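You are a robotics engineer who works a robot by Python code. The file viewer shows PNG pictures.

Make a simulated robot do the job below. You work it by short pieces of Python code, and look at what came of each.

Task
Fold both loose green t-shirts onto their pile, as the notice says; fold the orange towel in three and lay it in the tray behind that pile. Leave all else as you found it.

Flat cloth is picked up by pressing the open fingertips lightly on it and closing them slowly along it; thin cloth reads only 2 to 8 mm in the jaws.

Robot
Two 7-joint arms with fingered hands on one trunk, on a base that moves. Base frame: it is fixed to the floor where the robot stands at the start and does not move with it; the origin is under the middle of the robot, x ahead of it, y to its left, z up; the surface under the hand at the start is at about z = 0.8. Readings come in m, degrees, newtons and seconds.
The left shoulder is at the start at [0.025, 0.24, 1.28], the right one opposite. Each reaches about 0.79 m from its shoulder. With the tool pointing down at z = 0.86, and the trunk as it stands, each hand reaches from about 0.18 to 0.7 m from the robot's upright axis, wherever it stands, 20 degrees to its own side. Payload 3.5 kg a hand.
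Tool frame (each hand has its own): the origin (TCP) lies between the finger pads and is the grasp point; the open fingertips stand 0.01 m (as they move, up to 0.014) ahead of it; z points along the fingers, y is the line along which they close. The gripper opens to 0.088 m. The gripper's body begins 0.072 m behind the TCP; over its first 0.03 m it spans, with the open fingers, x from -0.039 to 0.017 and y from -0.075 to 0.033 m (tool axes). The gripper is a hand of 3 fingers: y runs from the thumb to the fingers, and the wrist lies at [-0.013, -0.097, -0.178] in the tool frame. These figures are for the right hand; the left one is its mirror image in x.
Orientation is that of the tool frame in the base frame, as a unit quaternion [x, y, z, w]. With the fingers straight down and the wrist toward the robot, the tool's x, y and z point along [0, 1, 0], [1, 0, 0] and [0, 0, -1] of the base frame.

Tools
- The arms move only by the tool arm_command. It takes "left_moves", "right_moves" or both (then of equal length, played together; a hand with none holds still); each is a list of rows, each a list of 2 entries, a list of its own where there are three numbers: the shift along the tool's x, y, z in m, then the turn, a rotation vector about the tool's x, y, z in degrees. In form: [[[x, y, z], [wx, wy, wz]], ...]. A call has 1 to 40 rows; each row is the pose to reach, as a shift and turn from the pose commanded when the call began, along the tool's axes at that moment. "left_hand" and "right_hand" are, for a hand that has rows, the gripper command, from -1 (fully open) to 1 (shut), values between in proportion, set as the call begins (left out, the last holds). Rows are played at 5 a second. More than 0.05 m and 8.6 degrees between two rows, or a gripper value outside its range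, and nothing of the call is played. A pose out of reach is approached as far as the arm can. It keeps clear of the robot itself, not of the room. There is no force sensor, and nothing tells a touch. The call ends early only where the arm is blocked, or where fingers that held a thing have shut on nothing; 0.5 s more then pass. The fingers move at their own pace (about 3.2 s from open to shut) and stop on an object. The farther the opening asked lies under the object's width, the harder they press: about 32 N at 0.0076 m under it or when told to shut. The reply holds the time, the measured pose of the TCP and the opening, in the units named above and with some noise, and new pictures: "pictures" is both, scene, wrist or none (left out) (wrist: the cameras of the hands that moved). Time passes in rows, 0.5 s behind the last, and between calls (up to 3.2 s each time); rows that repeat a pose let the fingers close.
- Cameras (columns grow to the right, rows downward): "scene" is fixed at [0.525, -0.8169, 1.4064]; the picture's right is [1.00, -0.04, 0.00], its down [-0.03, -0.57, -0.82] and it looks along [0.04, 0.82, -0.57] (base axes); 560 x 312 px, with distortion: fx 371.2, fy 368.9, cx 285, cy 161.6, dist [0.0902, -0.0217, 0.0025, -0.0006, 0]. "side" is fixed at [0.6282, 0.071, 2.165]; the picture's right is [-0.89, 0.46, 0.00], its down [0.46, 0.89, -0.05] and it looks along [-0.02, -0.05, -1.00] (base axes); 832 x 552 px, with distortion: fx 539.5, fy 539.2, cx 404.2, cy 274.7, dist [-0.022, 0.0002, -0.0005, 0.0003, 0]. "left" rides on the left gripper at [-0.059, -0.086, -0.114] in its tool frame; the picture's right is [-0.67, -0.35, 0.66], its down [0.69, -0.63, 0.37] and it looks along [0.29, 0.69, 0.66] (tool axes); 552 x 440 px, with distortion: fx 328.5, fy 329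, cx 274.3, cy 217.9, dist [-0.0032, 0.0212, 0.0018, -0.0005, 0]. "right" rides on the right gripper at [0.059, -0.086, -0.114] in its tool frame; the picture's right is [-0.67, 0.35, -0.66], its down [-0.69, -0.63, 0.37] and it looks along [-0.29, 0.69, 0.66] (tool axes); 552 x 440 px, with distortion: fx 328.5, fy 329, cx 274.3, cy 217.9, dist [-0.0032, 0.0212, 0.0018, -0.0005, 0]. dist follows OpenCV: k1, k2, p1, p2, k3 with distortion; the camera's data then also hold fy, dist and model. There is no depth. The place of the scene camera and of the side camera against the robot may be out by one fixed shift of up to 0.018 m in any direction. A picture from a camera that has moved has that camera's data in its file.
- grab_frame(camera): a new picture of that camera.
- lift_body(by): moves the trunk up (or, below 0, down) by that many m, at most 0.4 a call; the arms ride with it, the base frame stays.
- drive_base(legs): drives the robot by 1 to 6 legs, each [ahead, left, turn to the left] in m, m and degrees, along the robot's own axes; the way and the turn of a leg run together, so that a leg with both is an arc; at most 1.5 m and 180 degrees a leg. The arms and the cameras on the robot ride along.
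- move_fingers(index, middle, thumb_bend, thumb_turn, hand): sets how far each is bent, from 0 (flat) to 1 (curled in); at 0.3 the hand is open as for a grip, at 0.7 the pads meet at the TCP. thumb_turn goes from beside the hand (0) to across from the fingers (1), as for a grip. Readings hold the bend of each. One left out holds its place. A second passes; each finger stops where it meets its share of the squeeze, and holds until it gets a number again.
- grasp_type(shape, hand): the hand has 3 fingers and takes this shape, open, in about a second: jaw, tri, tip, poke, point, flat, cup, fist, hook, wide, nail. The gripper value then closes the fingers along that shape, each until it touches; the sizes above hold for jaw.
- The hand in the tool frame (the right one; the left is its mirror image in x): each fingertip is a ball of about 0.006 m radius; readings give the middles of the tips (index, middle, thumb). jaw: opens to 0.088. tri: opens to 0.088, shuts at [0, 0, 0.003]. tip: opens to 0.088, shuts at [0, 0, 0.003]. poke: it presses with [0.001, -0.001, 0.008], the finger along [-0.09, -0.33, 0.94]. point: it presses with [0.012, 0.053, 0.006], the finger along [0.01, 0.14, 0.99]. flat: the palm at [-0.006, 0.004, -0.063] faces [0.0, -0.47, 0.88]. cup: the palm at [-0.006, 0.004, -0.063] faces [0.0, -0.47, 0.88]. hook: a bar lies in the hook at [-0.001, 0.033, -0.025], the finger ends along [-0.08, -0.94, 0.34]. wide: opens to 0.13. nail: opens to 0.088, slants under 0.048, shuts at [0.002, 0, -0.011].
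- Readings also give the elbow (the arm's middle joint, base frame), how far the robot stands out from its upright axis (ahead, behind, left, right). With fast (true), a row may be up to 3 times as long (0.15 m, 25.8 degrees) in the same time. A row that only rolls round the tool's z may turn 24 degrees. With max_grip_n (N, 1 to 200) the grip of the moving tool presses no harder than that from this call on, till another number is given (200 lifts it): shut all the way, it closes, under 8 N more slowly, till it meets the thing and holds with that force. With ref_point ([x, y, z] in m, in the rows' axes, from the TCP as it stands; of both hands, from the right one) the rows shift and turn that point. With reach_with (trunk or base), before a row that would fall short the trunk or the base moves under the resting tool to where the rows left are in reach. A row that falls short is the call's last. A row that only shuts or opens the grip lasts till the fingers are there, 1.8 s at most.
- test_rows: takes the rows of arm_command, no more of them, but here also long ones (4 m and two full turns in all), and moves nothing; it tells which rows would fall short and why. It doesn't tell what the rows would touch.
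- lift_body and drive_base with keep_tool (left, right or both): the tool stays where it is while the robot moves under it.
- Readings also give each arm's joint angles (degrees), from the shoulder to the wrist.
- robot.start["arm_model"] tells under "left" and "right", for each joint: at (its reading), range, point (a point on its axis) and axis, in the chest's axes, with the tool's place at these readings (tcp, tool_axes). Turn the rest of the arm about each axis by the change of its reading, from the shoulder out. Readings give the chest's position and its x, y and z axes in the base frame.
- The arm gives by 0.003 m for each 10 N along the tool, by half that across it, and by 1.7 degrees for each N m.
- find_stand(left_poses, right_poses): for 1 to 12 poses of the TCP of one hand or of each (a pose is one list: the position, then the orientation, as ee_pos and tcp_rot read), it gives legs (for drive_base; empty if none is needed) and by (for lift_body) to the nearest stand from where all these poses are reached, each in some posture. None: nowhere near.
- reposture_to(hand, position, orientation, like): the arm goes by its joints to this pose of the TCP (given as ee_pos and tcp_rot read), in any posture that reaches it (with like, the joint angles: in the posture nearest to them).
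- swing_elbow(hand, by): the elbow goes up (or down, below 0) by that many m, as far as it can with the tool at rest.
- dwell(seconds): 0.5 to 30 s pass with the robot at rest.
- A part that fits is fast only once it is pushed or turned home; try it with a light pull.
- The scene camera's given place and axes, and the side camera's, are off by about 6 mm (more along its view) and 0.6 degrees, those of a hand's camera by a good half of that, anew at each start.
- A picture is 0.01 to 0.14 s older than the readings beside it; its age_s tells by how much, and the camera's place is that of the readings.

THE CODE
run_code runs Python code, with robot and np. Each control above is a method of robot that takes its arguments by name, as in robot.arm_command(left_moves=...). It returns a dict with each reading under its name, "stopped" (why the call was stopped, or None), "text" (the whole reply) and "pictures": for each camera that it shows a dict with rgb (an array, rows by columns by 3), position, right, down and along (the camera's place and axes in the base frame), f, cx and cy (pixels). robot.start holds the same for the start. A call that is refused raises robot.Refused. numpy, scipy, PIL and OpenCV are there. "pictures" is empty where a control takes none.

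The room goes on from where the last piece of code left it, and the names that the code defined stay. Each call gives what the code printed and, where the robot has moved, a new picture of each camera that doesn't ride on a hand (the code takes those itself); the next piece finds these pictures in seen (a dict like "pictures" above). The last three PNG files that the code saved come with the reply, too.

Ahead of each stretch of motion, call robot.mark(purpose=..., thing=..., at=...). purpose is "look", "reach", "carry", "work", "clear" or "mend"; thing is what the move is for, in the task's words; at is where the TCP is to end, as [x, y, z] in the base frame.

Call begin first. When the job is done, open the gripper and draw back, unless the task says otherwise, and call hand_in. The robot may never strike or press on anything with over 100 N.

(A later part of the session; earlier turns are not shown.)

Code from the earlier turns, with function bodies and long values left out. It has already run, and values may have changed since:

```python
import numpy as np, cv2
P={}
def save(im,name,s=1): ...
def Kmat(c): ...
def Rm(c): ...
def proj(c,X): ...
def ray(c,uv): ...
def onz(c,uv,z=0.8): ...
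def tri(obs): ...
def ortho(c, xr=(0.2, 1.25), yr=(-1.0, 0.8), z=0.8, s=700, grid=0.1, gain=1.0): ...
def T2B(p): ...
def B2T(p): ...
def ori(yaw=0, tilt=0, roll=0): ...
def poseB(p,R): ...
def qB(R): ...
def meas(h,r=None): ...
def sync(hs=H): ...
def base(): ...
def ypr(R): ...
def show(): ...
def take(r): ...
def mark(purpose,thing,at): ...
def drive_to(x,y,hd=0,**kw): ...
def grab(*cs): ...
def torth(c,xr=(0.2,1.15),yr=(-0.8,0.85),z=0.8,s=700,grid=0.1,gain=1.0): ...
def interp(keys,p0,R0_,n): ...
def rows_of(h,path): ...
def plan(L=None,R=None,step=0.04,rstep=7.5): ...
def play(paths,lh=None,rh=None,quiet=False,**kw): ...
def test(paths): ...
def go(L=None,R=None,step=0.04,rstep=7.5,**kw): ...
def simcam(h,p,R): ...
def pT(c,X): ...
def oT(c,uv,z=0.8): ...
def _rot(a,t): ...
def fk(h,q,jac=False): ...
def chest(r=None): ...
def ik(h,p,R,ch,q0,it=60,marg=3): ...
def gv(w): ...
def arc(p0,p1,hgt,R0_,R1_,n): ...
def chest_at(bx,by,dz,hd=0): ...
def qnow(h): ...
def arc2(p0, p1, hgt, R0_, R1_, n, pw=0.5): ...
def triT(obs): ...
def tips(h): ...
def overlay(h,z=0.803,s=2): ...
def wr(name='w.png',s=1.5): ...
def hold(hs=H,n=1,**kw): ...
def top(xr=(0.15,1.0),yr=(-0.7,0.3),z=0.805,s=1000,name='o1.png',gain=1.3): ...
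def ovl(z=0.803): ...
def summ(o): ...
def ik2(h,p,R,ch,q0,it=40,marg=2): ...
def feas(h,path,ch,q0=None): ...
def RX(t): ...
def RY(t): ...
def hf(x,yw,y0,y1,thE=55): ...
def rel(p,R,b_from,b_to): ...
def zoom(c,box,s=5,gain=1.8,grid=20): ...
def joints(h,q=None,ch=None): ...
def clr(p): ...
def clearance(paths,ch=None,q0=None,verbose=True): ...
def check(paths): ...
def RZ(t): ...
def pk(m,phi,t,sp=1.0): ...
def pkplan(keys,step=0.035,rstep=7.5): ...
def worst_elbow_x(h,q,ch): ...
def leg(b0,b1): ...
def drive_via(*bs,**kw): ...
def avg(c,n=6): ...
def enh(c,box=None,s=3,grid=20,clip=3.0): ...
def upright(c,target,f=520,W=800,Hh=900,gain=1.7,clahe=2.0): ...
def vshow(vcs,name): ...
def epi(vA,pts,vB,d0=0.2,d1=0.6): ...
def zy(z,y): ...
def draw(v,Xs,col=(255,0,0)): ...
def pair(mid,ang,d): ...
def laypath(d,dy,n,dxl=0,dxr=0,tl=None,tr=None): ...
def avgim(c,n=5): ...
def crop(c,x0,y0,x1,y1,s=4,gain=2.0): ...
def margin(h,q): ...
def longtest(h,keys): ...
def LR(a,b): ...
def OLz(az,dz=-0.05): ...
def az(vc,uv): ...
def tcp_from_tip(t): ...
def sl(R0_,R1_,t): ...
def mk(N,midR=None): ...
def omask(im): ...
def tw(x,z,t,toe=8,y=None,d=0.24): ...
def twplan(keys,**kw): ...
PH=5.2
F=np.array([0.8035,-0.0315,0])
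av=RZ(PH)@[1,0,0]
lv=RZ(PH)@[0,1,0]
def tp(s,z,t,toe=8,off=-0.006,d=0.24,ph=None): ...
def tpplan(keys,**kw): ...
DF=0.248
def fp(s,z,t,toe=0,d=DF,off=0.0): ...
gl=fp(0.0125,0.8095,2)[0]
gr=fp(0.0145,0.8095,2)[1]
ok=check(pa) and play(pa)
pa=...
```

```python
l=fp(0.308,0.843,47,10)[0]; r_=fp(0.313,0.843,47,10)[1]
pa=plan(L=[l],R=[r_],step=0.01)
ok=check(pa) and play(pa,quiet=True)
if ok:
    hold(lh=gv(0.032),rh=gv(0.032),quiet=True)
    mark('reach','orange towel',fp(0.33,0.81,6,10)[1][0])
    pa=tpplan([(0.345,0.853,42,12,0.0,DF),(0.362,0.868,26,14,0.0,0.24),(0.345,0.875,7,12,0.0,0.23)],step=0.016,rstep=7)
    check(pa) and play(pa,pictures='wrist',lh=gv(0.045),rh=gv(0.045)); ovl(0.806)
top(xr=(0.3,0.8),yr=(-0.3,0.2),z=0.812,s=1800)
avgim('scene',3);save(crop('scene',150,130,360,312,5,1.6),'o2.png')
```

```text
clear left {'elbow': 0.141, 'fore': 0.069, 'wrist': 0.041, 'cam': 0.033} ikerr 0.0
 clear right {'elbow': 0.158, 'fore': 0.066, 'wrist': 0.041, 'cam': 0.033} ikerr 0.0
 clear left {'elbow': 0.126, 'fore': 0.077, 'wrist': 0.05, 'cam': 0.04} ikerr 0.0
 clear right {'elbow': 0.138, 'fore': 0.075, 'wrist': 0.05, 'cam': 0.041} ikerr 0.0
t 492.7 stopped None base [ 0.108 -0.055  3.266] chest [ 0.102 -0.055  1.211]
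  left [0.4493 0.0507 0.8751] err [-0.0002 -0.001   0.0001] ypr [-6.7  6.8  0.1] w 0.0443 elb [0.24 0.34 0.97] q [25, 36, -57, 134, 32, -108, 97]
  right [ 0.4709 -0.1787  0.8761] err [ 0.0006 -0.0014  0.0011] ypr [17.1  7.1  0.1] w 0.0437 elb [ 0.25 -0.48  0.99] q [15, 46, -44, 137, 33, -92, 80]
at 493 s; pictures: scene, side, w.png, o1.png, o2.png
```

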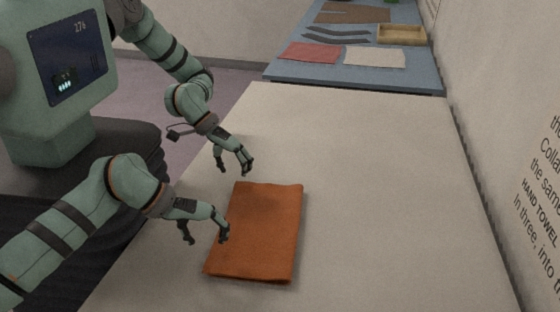

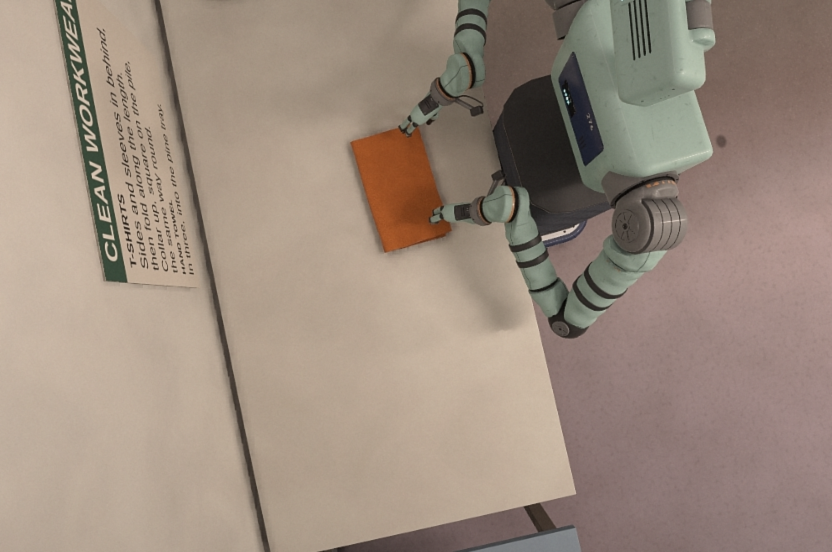

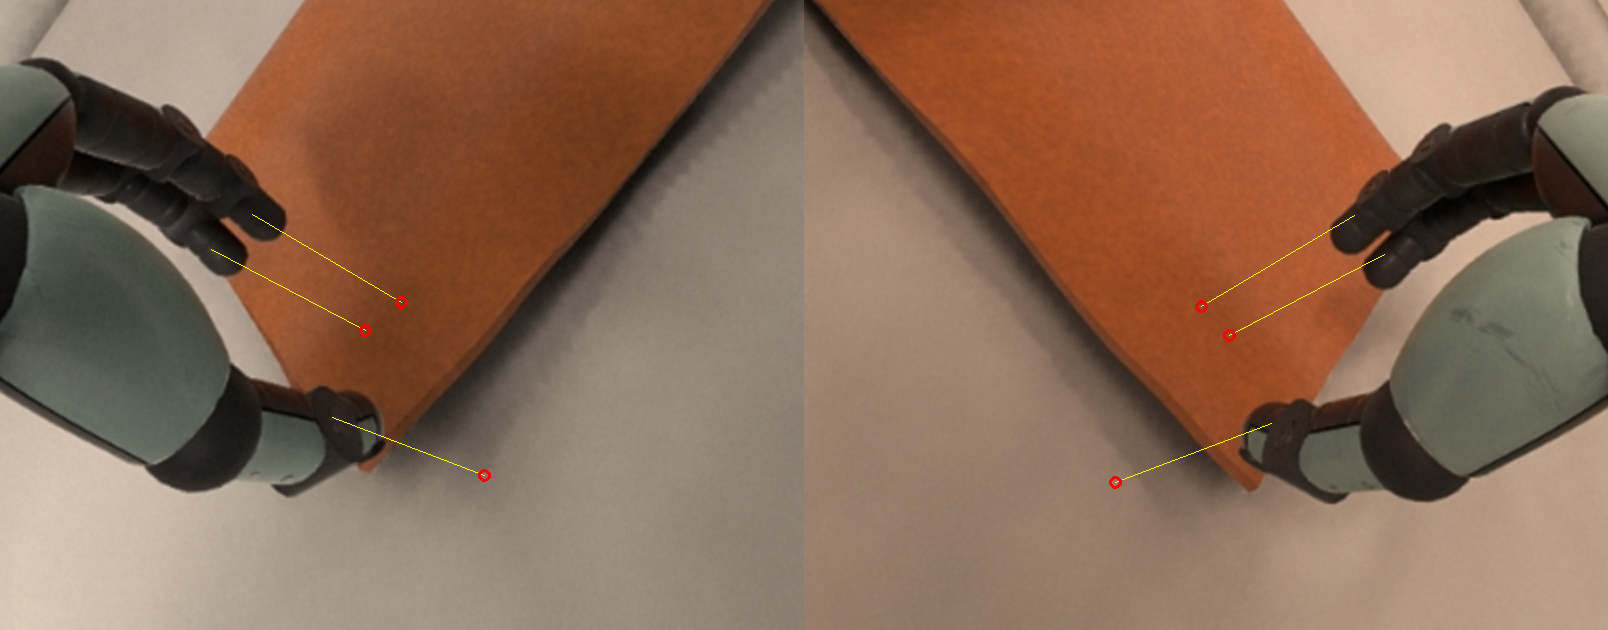

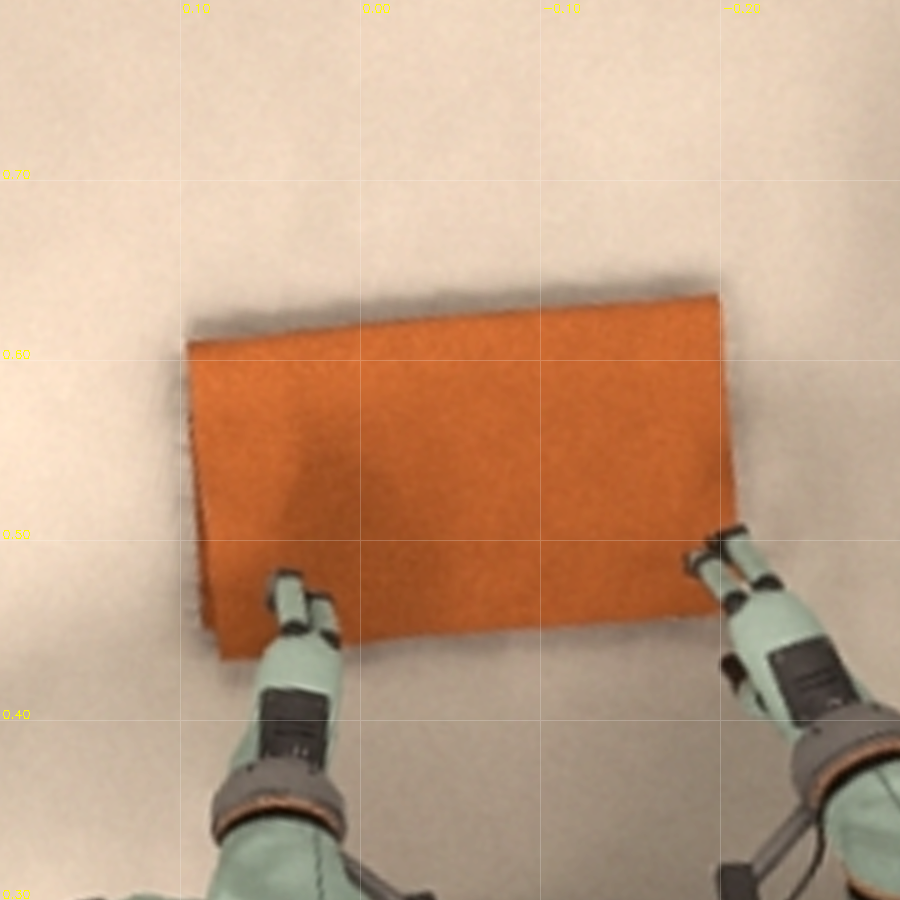

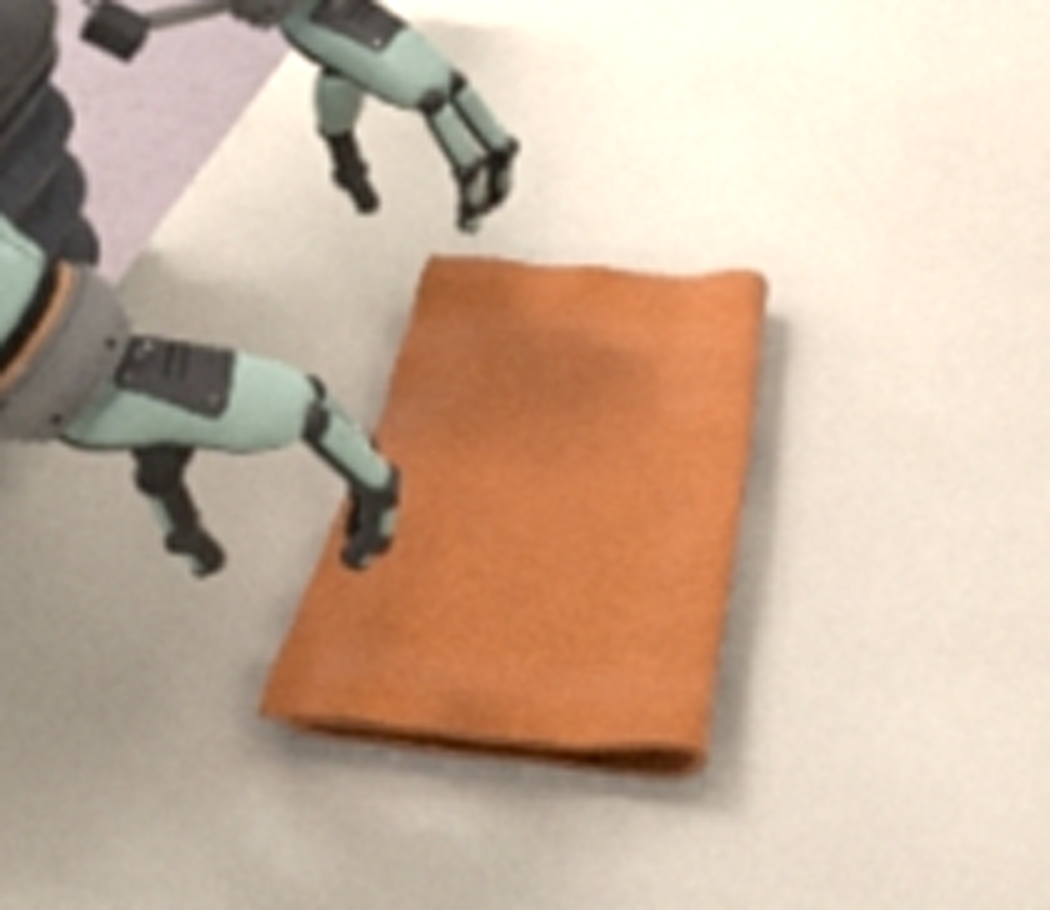

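```python
DP=0.23
pa=tpplan([(0.335,0.822,9,10,-0.002,DP),(0.335,0.8115,9,10,-0.002,DP)],step=[0.018,0.0053])
ok=check(pa) and play(pa)
if ok:
    hold(lh=1,rh=1)
    mark('carry','orange towel',(0.43,-0.99,0.83))
    pa=tpplan([(0.325,0.855,12,10,-0.002,DP)],step=0.015)
    play(pa,pictures='wrist'); wr()
avgim('scene',3);save(crop('scene',150,130,360,312,5,1.6),'o2.png')
```

```text
clear left {'elbow': 0.128, 'fore': 0.124, 'wrist': 0.12, 'cam': 0.085} ikerr 0.0
 clear right {'elbow': 0.136, 'fore': 0.127, 'wrist': 0.12, 'cam': 0.086} ikerr 0.0
t 494.1 stopped None base [ 0.108 -0.055  3.266] chest [ 0.1   -0.055  1.212]
  left [0.4583 0.0495 0.8155] err [-0.0014 -0.0011  0.004 ] ypr [-4.8  8.9  0.2] w 0.045 elb [0.24 0.34 0.97] q [24, 36, -63, 123, 18, -94, 98]
  right [ 0.4801 -0.1799  0.8145] err [-0.0004 -0.0015  0.003 ] ypr [15.4  9.2 -0. ] w 0.044 elb [ 0.23 -0.48  0.98] q [12, 43, -49, 126, 17, -77, 78]
t 497.7 stopped None base [ 0.108 -0.055  3.266] chest [ 0.1   -0.056  1.211]
  left [0.4587 0.0485 0.8153] err [-0.001  -0.0022  0.0038] ypr [-4.9  9.5  0.1] w 0.0105 elb [0.24 0.34 0.97] q [24, 36, -64, 123, 17, -94, 98]
  right [ 0.4806 -0.1789  0.8152] err [ 0.0001 -0.0005  0.0037] ypr [15.5  9.4  0.1] w 0.0003 elb [ 0.23 -0.48  0.98] q [12, 43, -49, 126, 17, -76, 78]
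t 499.3 stopped None base [ 0.108 -0.055  3.266] chest [ 0.102 -0.055  1.211]
  left [0.4687 0.0506 0.8555] err [-0.0009 -0.001   0.0005] ypr [-4.9 12.3  0.1] w 0.0096 elb [0.24 0.34 0.98] q [25, 37, -61, 129, 20, -99, 98]
  right [ 0.4906 -0.1785  0.8559] err [ 0.0001 -0.001   0.0009] ypr [15.3 11.8  0.2] w 0.0 elb [ 0.24 -0.48  0.99] q [14, 45, -46, 132, 21, -82, 79]
at 500 s; pictures: scene, side, w.png, o2.png
```

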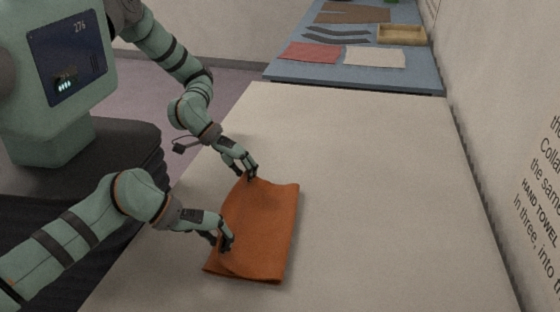

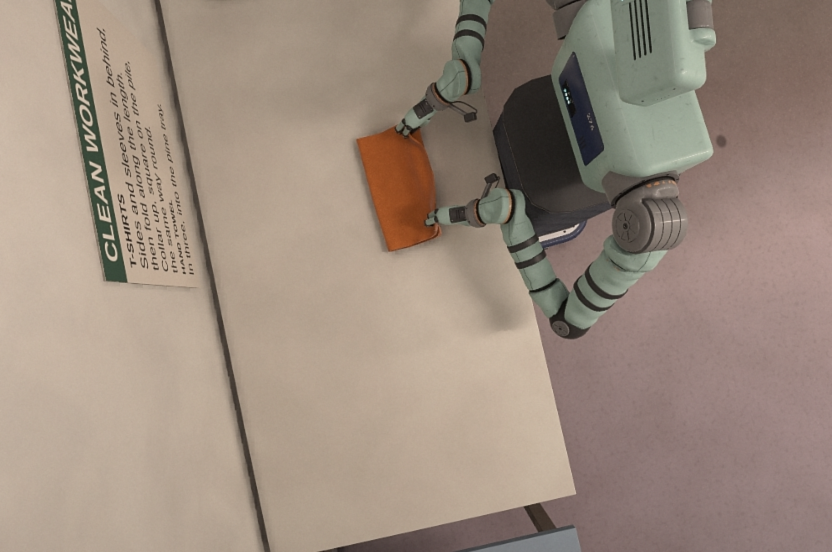

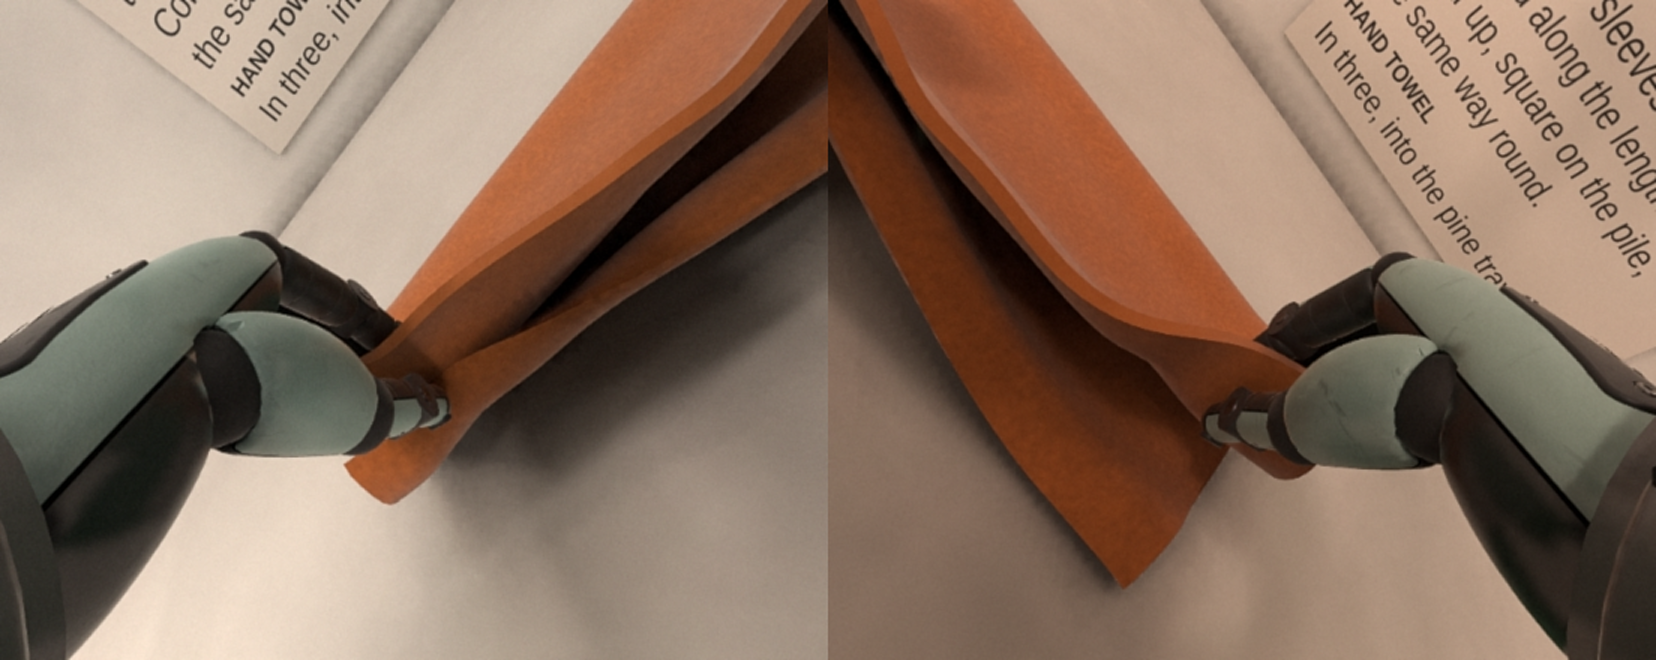

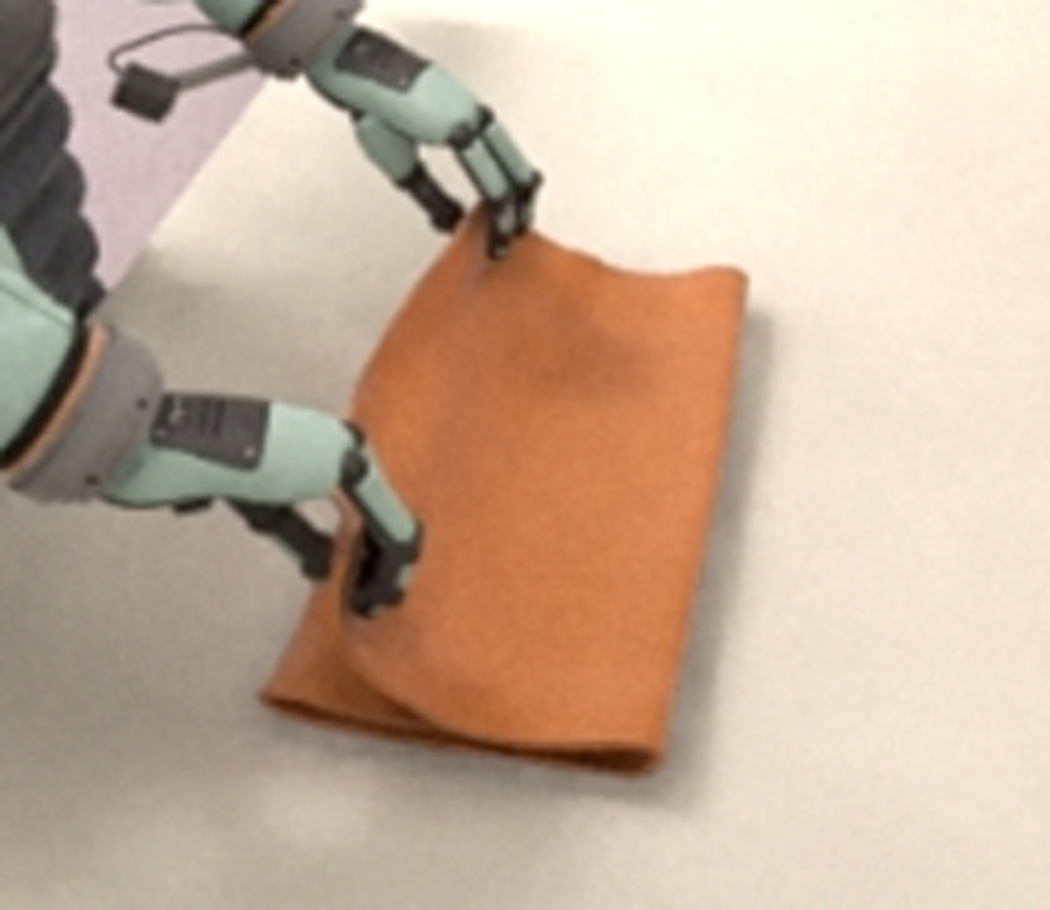

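```python
def hp(s,lat,z,t,yaw): return (F-s*av+lat*lv+[0,0,z],RZ(PH)@ori(yaw,t))
mark('mend','orange towel',hp(0.335,-0.117,0.825,25,12)[0])
pa=plan(R=[hp(0.343,-0.117,0.838,20,10)],L=[hp(0.322,0.113,0.865,16,-15)],step=0.012)
ok=check(pa) and play(pa,quiet=True)
hold(('right',),rh=gv(0.042),quiet=True)
pa=plan(R=[hp(0.378,-0.118,0.842,22,14),hp(0.392,-0.04,0.826,26,24)],L=[hp(0.32,0.113,0.872,19,-19),hp(0.317,0.113,0.878,22,-22)],step=0.022)
check(pa) and play(pa,pictures='wrist'); wr()
top(xr=(0.3,0.8),yr=(-0.3,0.2),z=0.812,s=1800)
avgim('scene',3);save(crop('scene',150,130,360,312,5,1.6),'o2.png')
```

```text
clear left {'elbow': 0.139, 'fore': 0.143, 'wrist': 0.157, 'cam': 0.124} ikerr 0.0
 clear right {'elbow': 0.144, 'fore': 0.128, 'wrist': 0.12, 'cam': 0.091} ikerr 0.0
 clear left {'elbow': 0.154, 'fore': 0.155, 'wrist': 0.155, 'cam': 0.126} ikerr 0.0
 clear right {'elbow': 0.145, 'fore': 0.104, 'wrist': 0.091, 'cam': 0.066} ikerr 0.0
t 504.5 stopped None base [ 0.108 -0.055  3.266] chest [ 0.101 -0.055  1.212]
  left [0.4765 0.0507 0.8781] err [-0.0011 -0.0016  0.0001] ypr [-16.5  22.   -0. ] w 0.0093 elb [0.25 0.38 1.01] q [29, 47, -66, 132, 8, -80, 94]
  right [ 0.4171 -0.1076  0.8262] err [ 0.0004 -0.0007  0.0002] ypr [29.3 26.  -0.1] w 0.0422 elb [ 0.18 -0.47  0.97] q [4, 41, -61, 129, -18, -58, 78]
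at 505 s; pictures: scene, side, w.png, o1.png, o2.png
```

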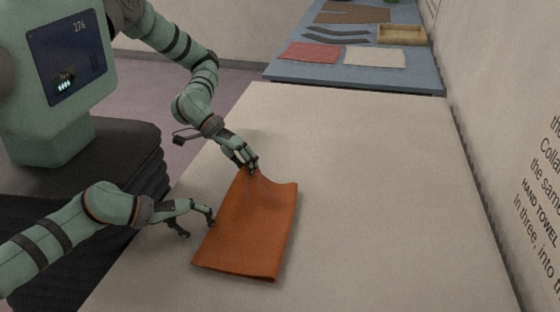

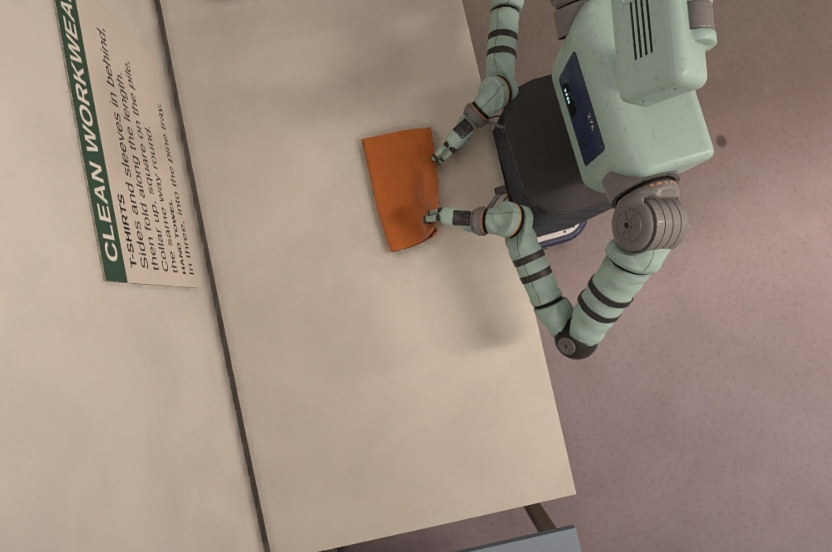

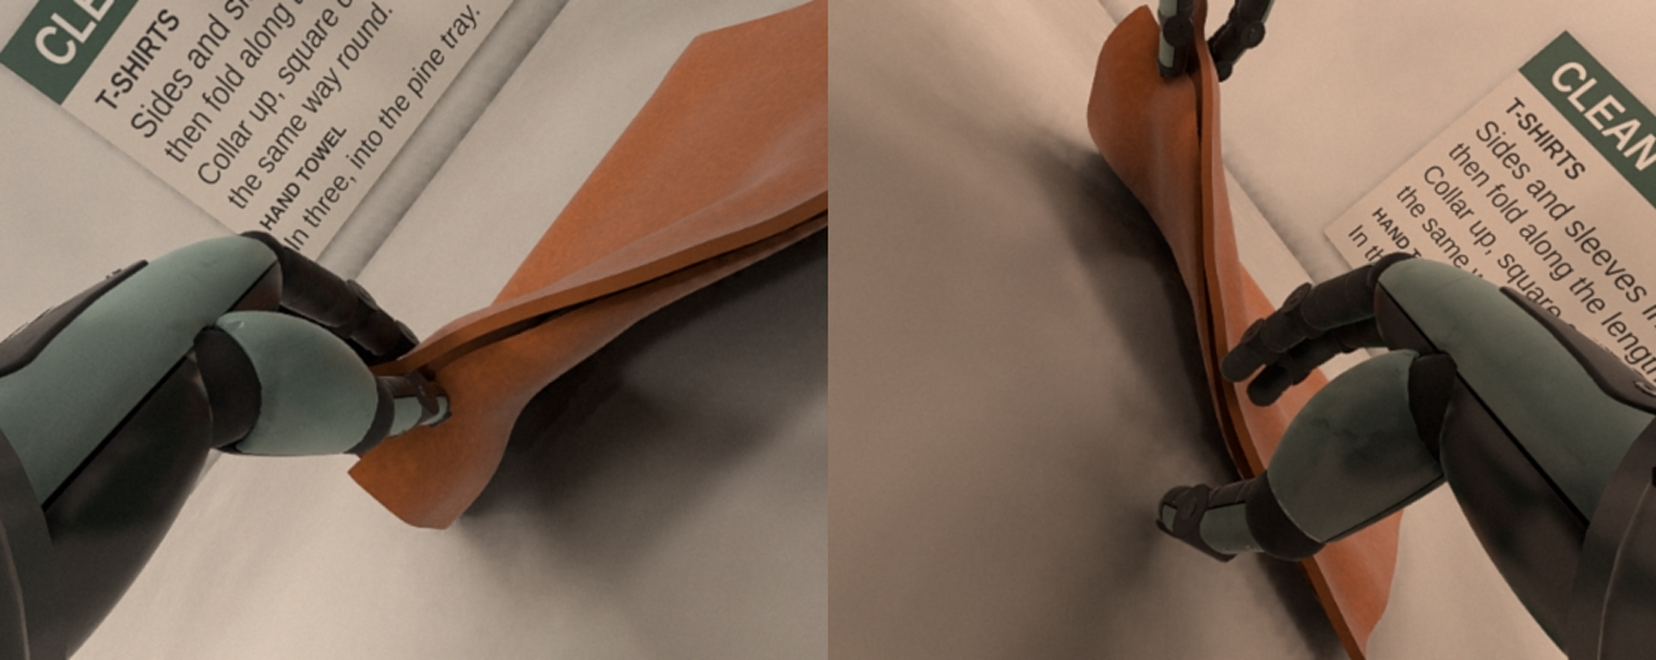

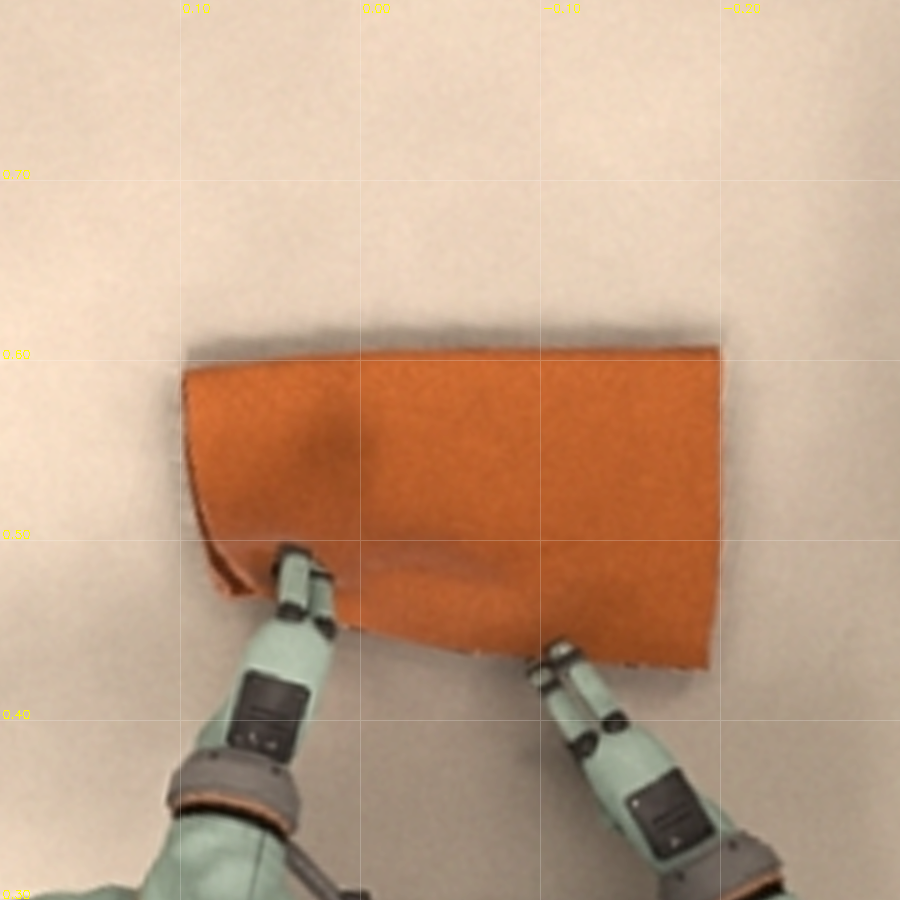

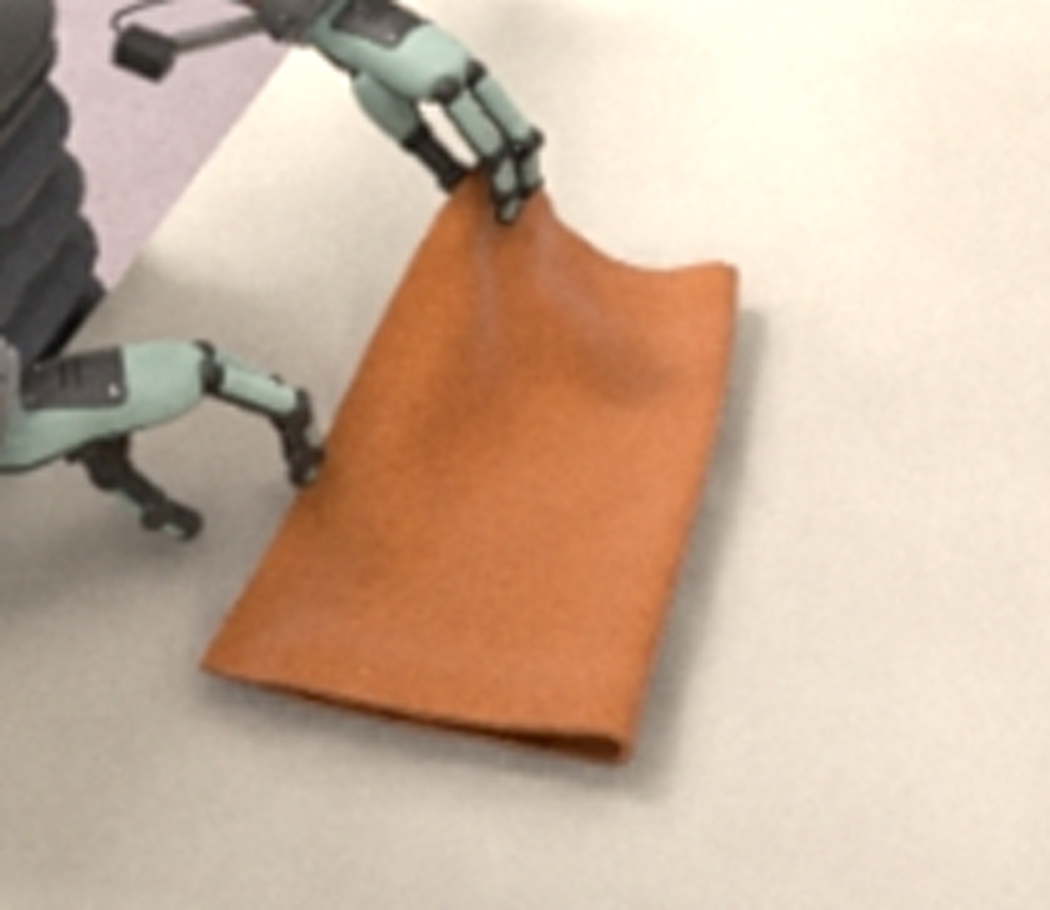

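```python
avgim('right',3)
im=cv2.resize(np.clip(P['right']['rgb']*1.9,0,255).astype(np.uint8),None,fx=3,fy=3,interpolation=cv2.INTER_CUBIC)
for x,y in[(0.452,0.01),(0.445,-0.03),(0.437,-0.07),(0.433,-0.11),(0.43,-0.15)]:
    uv=pT(P['side'],np.array([x+0.004,y,0.812]))
    for z in np.arange(0.80,0.871,0.01):
        X=oT(P['side'],uv,z); q=pT(P['right'],X)*3+1
        cv2.circle(im,tuple(map(int,q)),3,(0,255,255) if abs(z-0.8)>1e-3 else (255,255,255),-1)
    cv2.putText(im,'%.2f'%y,tuple(map(int,q+[8,0])),0,0.6,(0,255,255),1)
save(im[100:1320,400:1300],'o1.png'); print(tips('right').round(3))
```

```text
[[ 0.436 -0.091  0.835]
 [ 0.444 -0.103  0.835]
 [ 0.396 -0.119  0.811]]
at 505 s; pictures: o1.png
```

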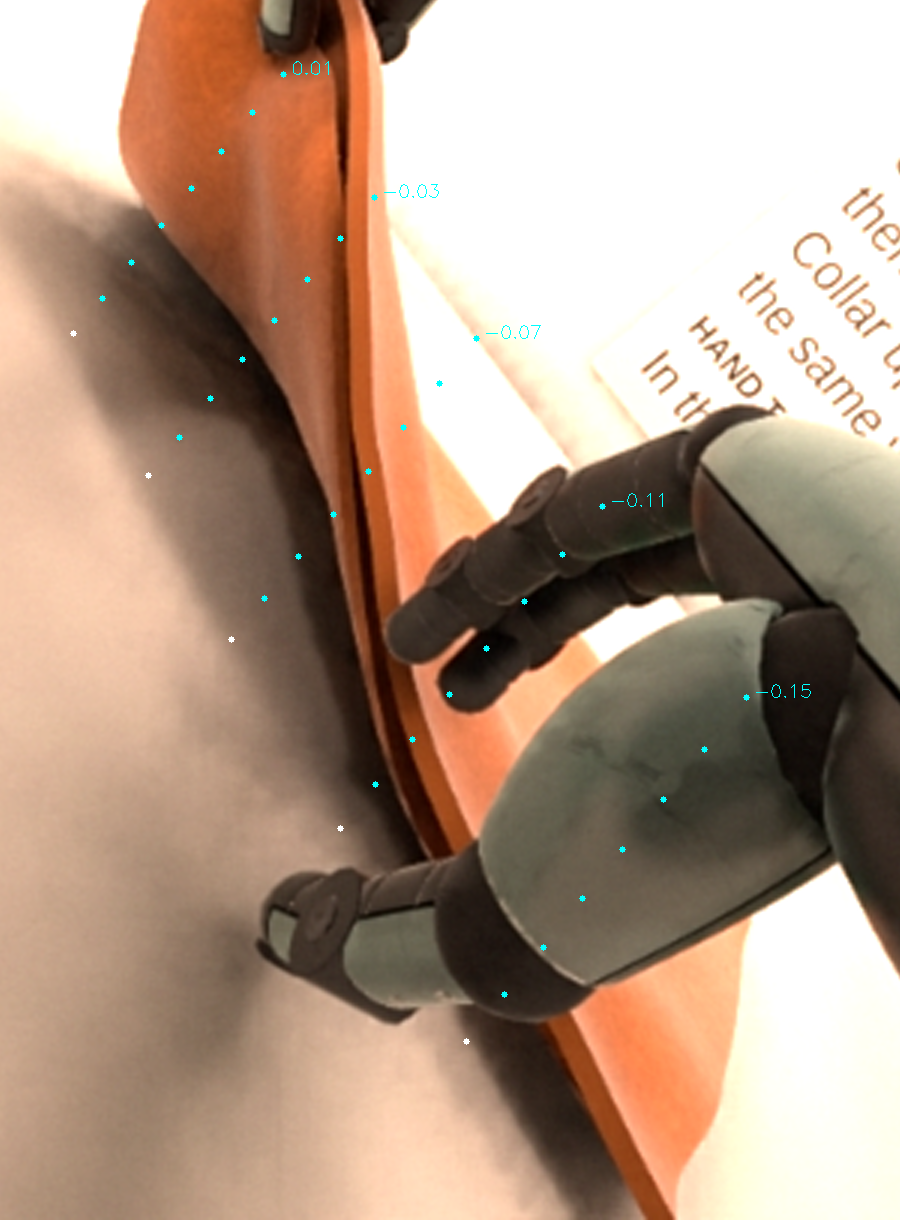

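```python
def th(p,w,yaw,t):
    R=ori(yaw,t); return (np.asarray(p,float)+(w/2+0.006)*R[:,1]-0.002*R[:,2],R)
pa=plan(R=[th((0.396,-0.116,0.812),0.062,32,42),th((0.435,-0.08,0.809),0.062,32,42),th((0.474,-0.056,0.809),0.062,30,42)],step=0.018,rstep=5)
ok=check(pa) and play(pa,rh=gv(0.062),pictures='wrist')
save(crop('right',0,0,552,440,2,1.7),'w.png'); print(tips('right').round(3))
avgim('scene',3);save(crop('scene',150,130,360,312,5,1.6),'o2.png')
```

```text
clear right {'elbow': 0.106, 'fore': 0.064, 'wrist': 0.051, 'cam': 0.038} ikerr 0.0
t 507.1 stopped None base [ 0.108 -0.055  3.266] chest [ 0.101 -0.055  1.212]
  left [0.4762 0.0509 0.8788] err [-0.0013 -0.0014  0.0008] ypr [-16.5  22.   -0. ] w 0.0093 elb [0.25 0.38 1.01] q [29, 47, -66, 132, 8, -80, 94]
  right [ 0.4969 -0.0432  0.8362] err [ 0.0003 -0.0003  0.001 ] ypr [30.2 41.8  0.1] w 0.0623 elb [ 0.22 -0.41  0.94] q [11, 29, -59, 111, -41, -44, 89]
[[ 0.52  -0.024  0.859]
 [ 0.527 -0.037  0.859]
 [ 0.474 -0.057  0.809]]
at 507 s; pictures: scene, side, w.png, o2.png
```

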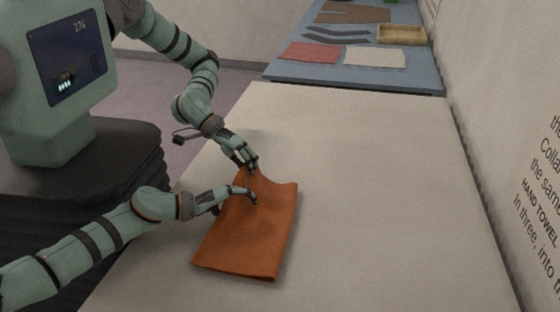

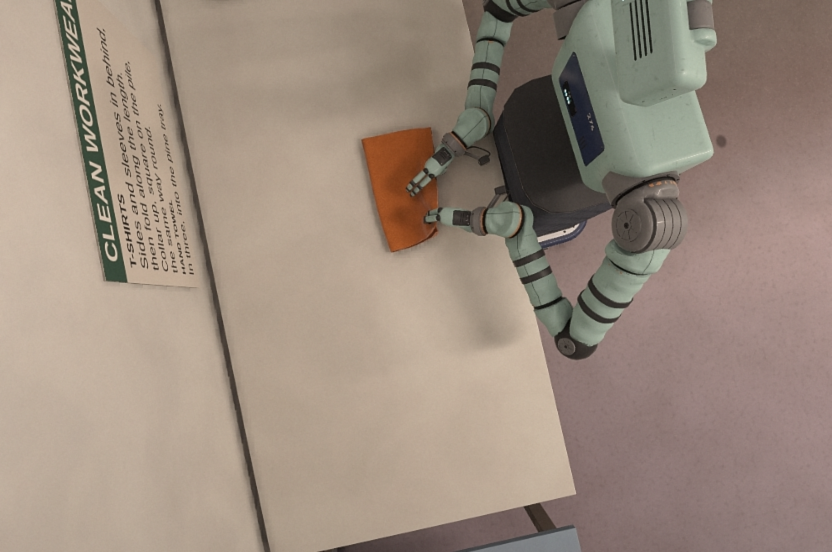

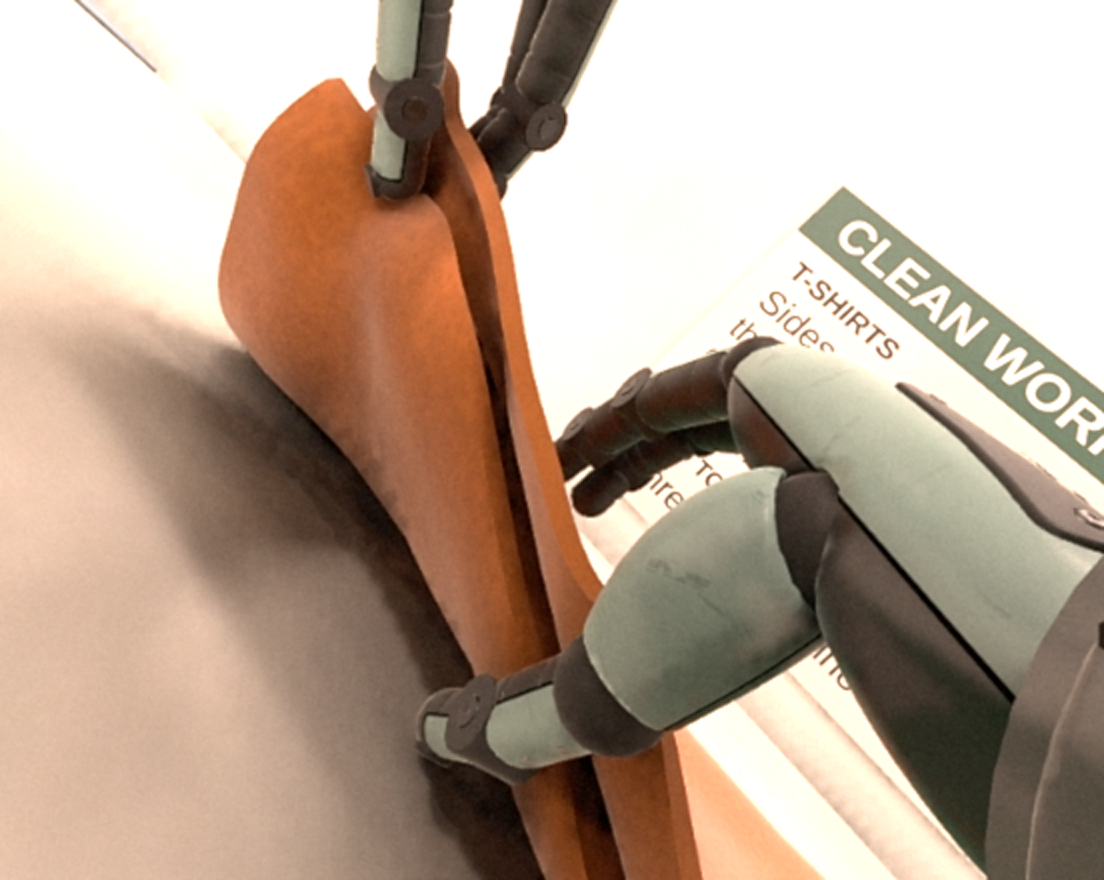

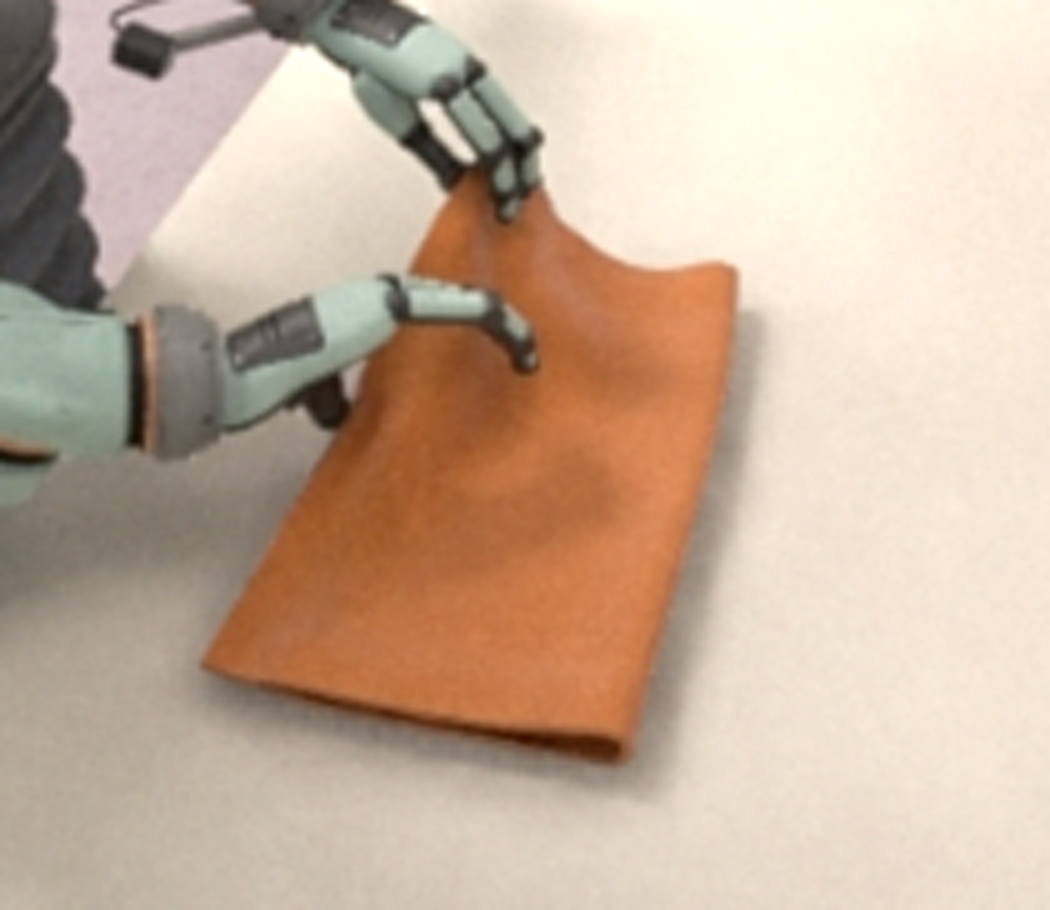

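```python
pa=plan(R=[th((0.475,-0.105,0.811),0.038,24,42),th((0.476,-0.168,0.813),0.038,13,42)],L=[hp(0.32,0.113,0.874,24,-18),hp(0.325,0.113,0.866,28,-12)],step=0.012)
ok=check(pa) and play(pa,rh=gv(0.038),pictures='wrist'); wr(); print(tips('right').round(3))
top(xr=(0.3,0.8),yr=(-0.3,0.2),z=0.812,s=1800)
avgim('scene',3);save(crop('scene',150,130,360,312,5,1.6),'o2.png')
```

```text
clear left {'elbow': 0.137, 'fore': 0.127, 'wrist': 0.126, 'cam': 0.101} ikerr 0.0
 clear right {'elbow': 0.107, 'fore': 0.063, 'wrist': 0.045, 'cam': 0.032} ikerr 0.0
t 509.8 stopped None base [ 0.108 -0.055  3.266] chest [ 0.101 -0.055  1.211]
  left [0.4688 0.0499 0.867 ] err [-0.0008 -0.0017  0.001 ] ypr [-6.7 28.2  0. ] w 0.0093 elb [0.22 0.36 0.97] q [20, 40, -67, 129, -7, -88, 101]
  right [ 0.4924 -0.1647  0.8309] err [-0.0004 -0.0005 -0.0003] ypr [13.2 42.1  0.2] w 0.0372 elb [ 0.15 -0.45  0.95] q [-3, 36, -48, 117, -50, -50, 99]
[[ 0.511 -0.155  0.845]
 [ 0.515 -0.169  0.847]
 [ 0.476 -0.169  0.811]]
at 510 s; pictures: scene, side, w.png, o1.png, o2.png
```

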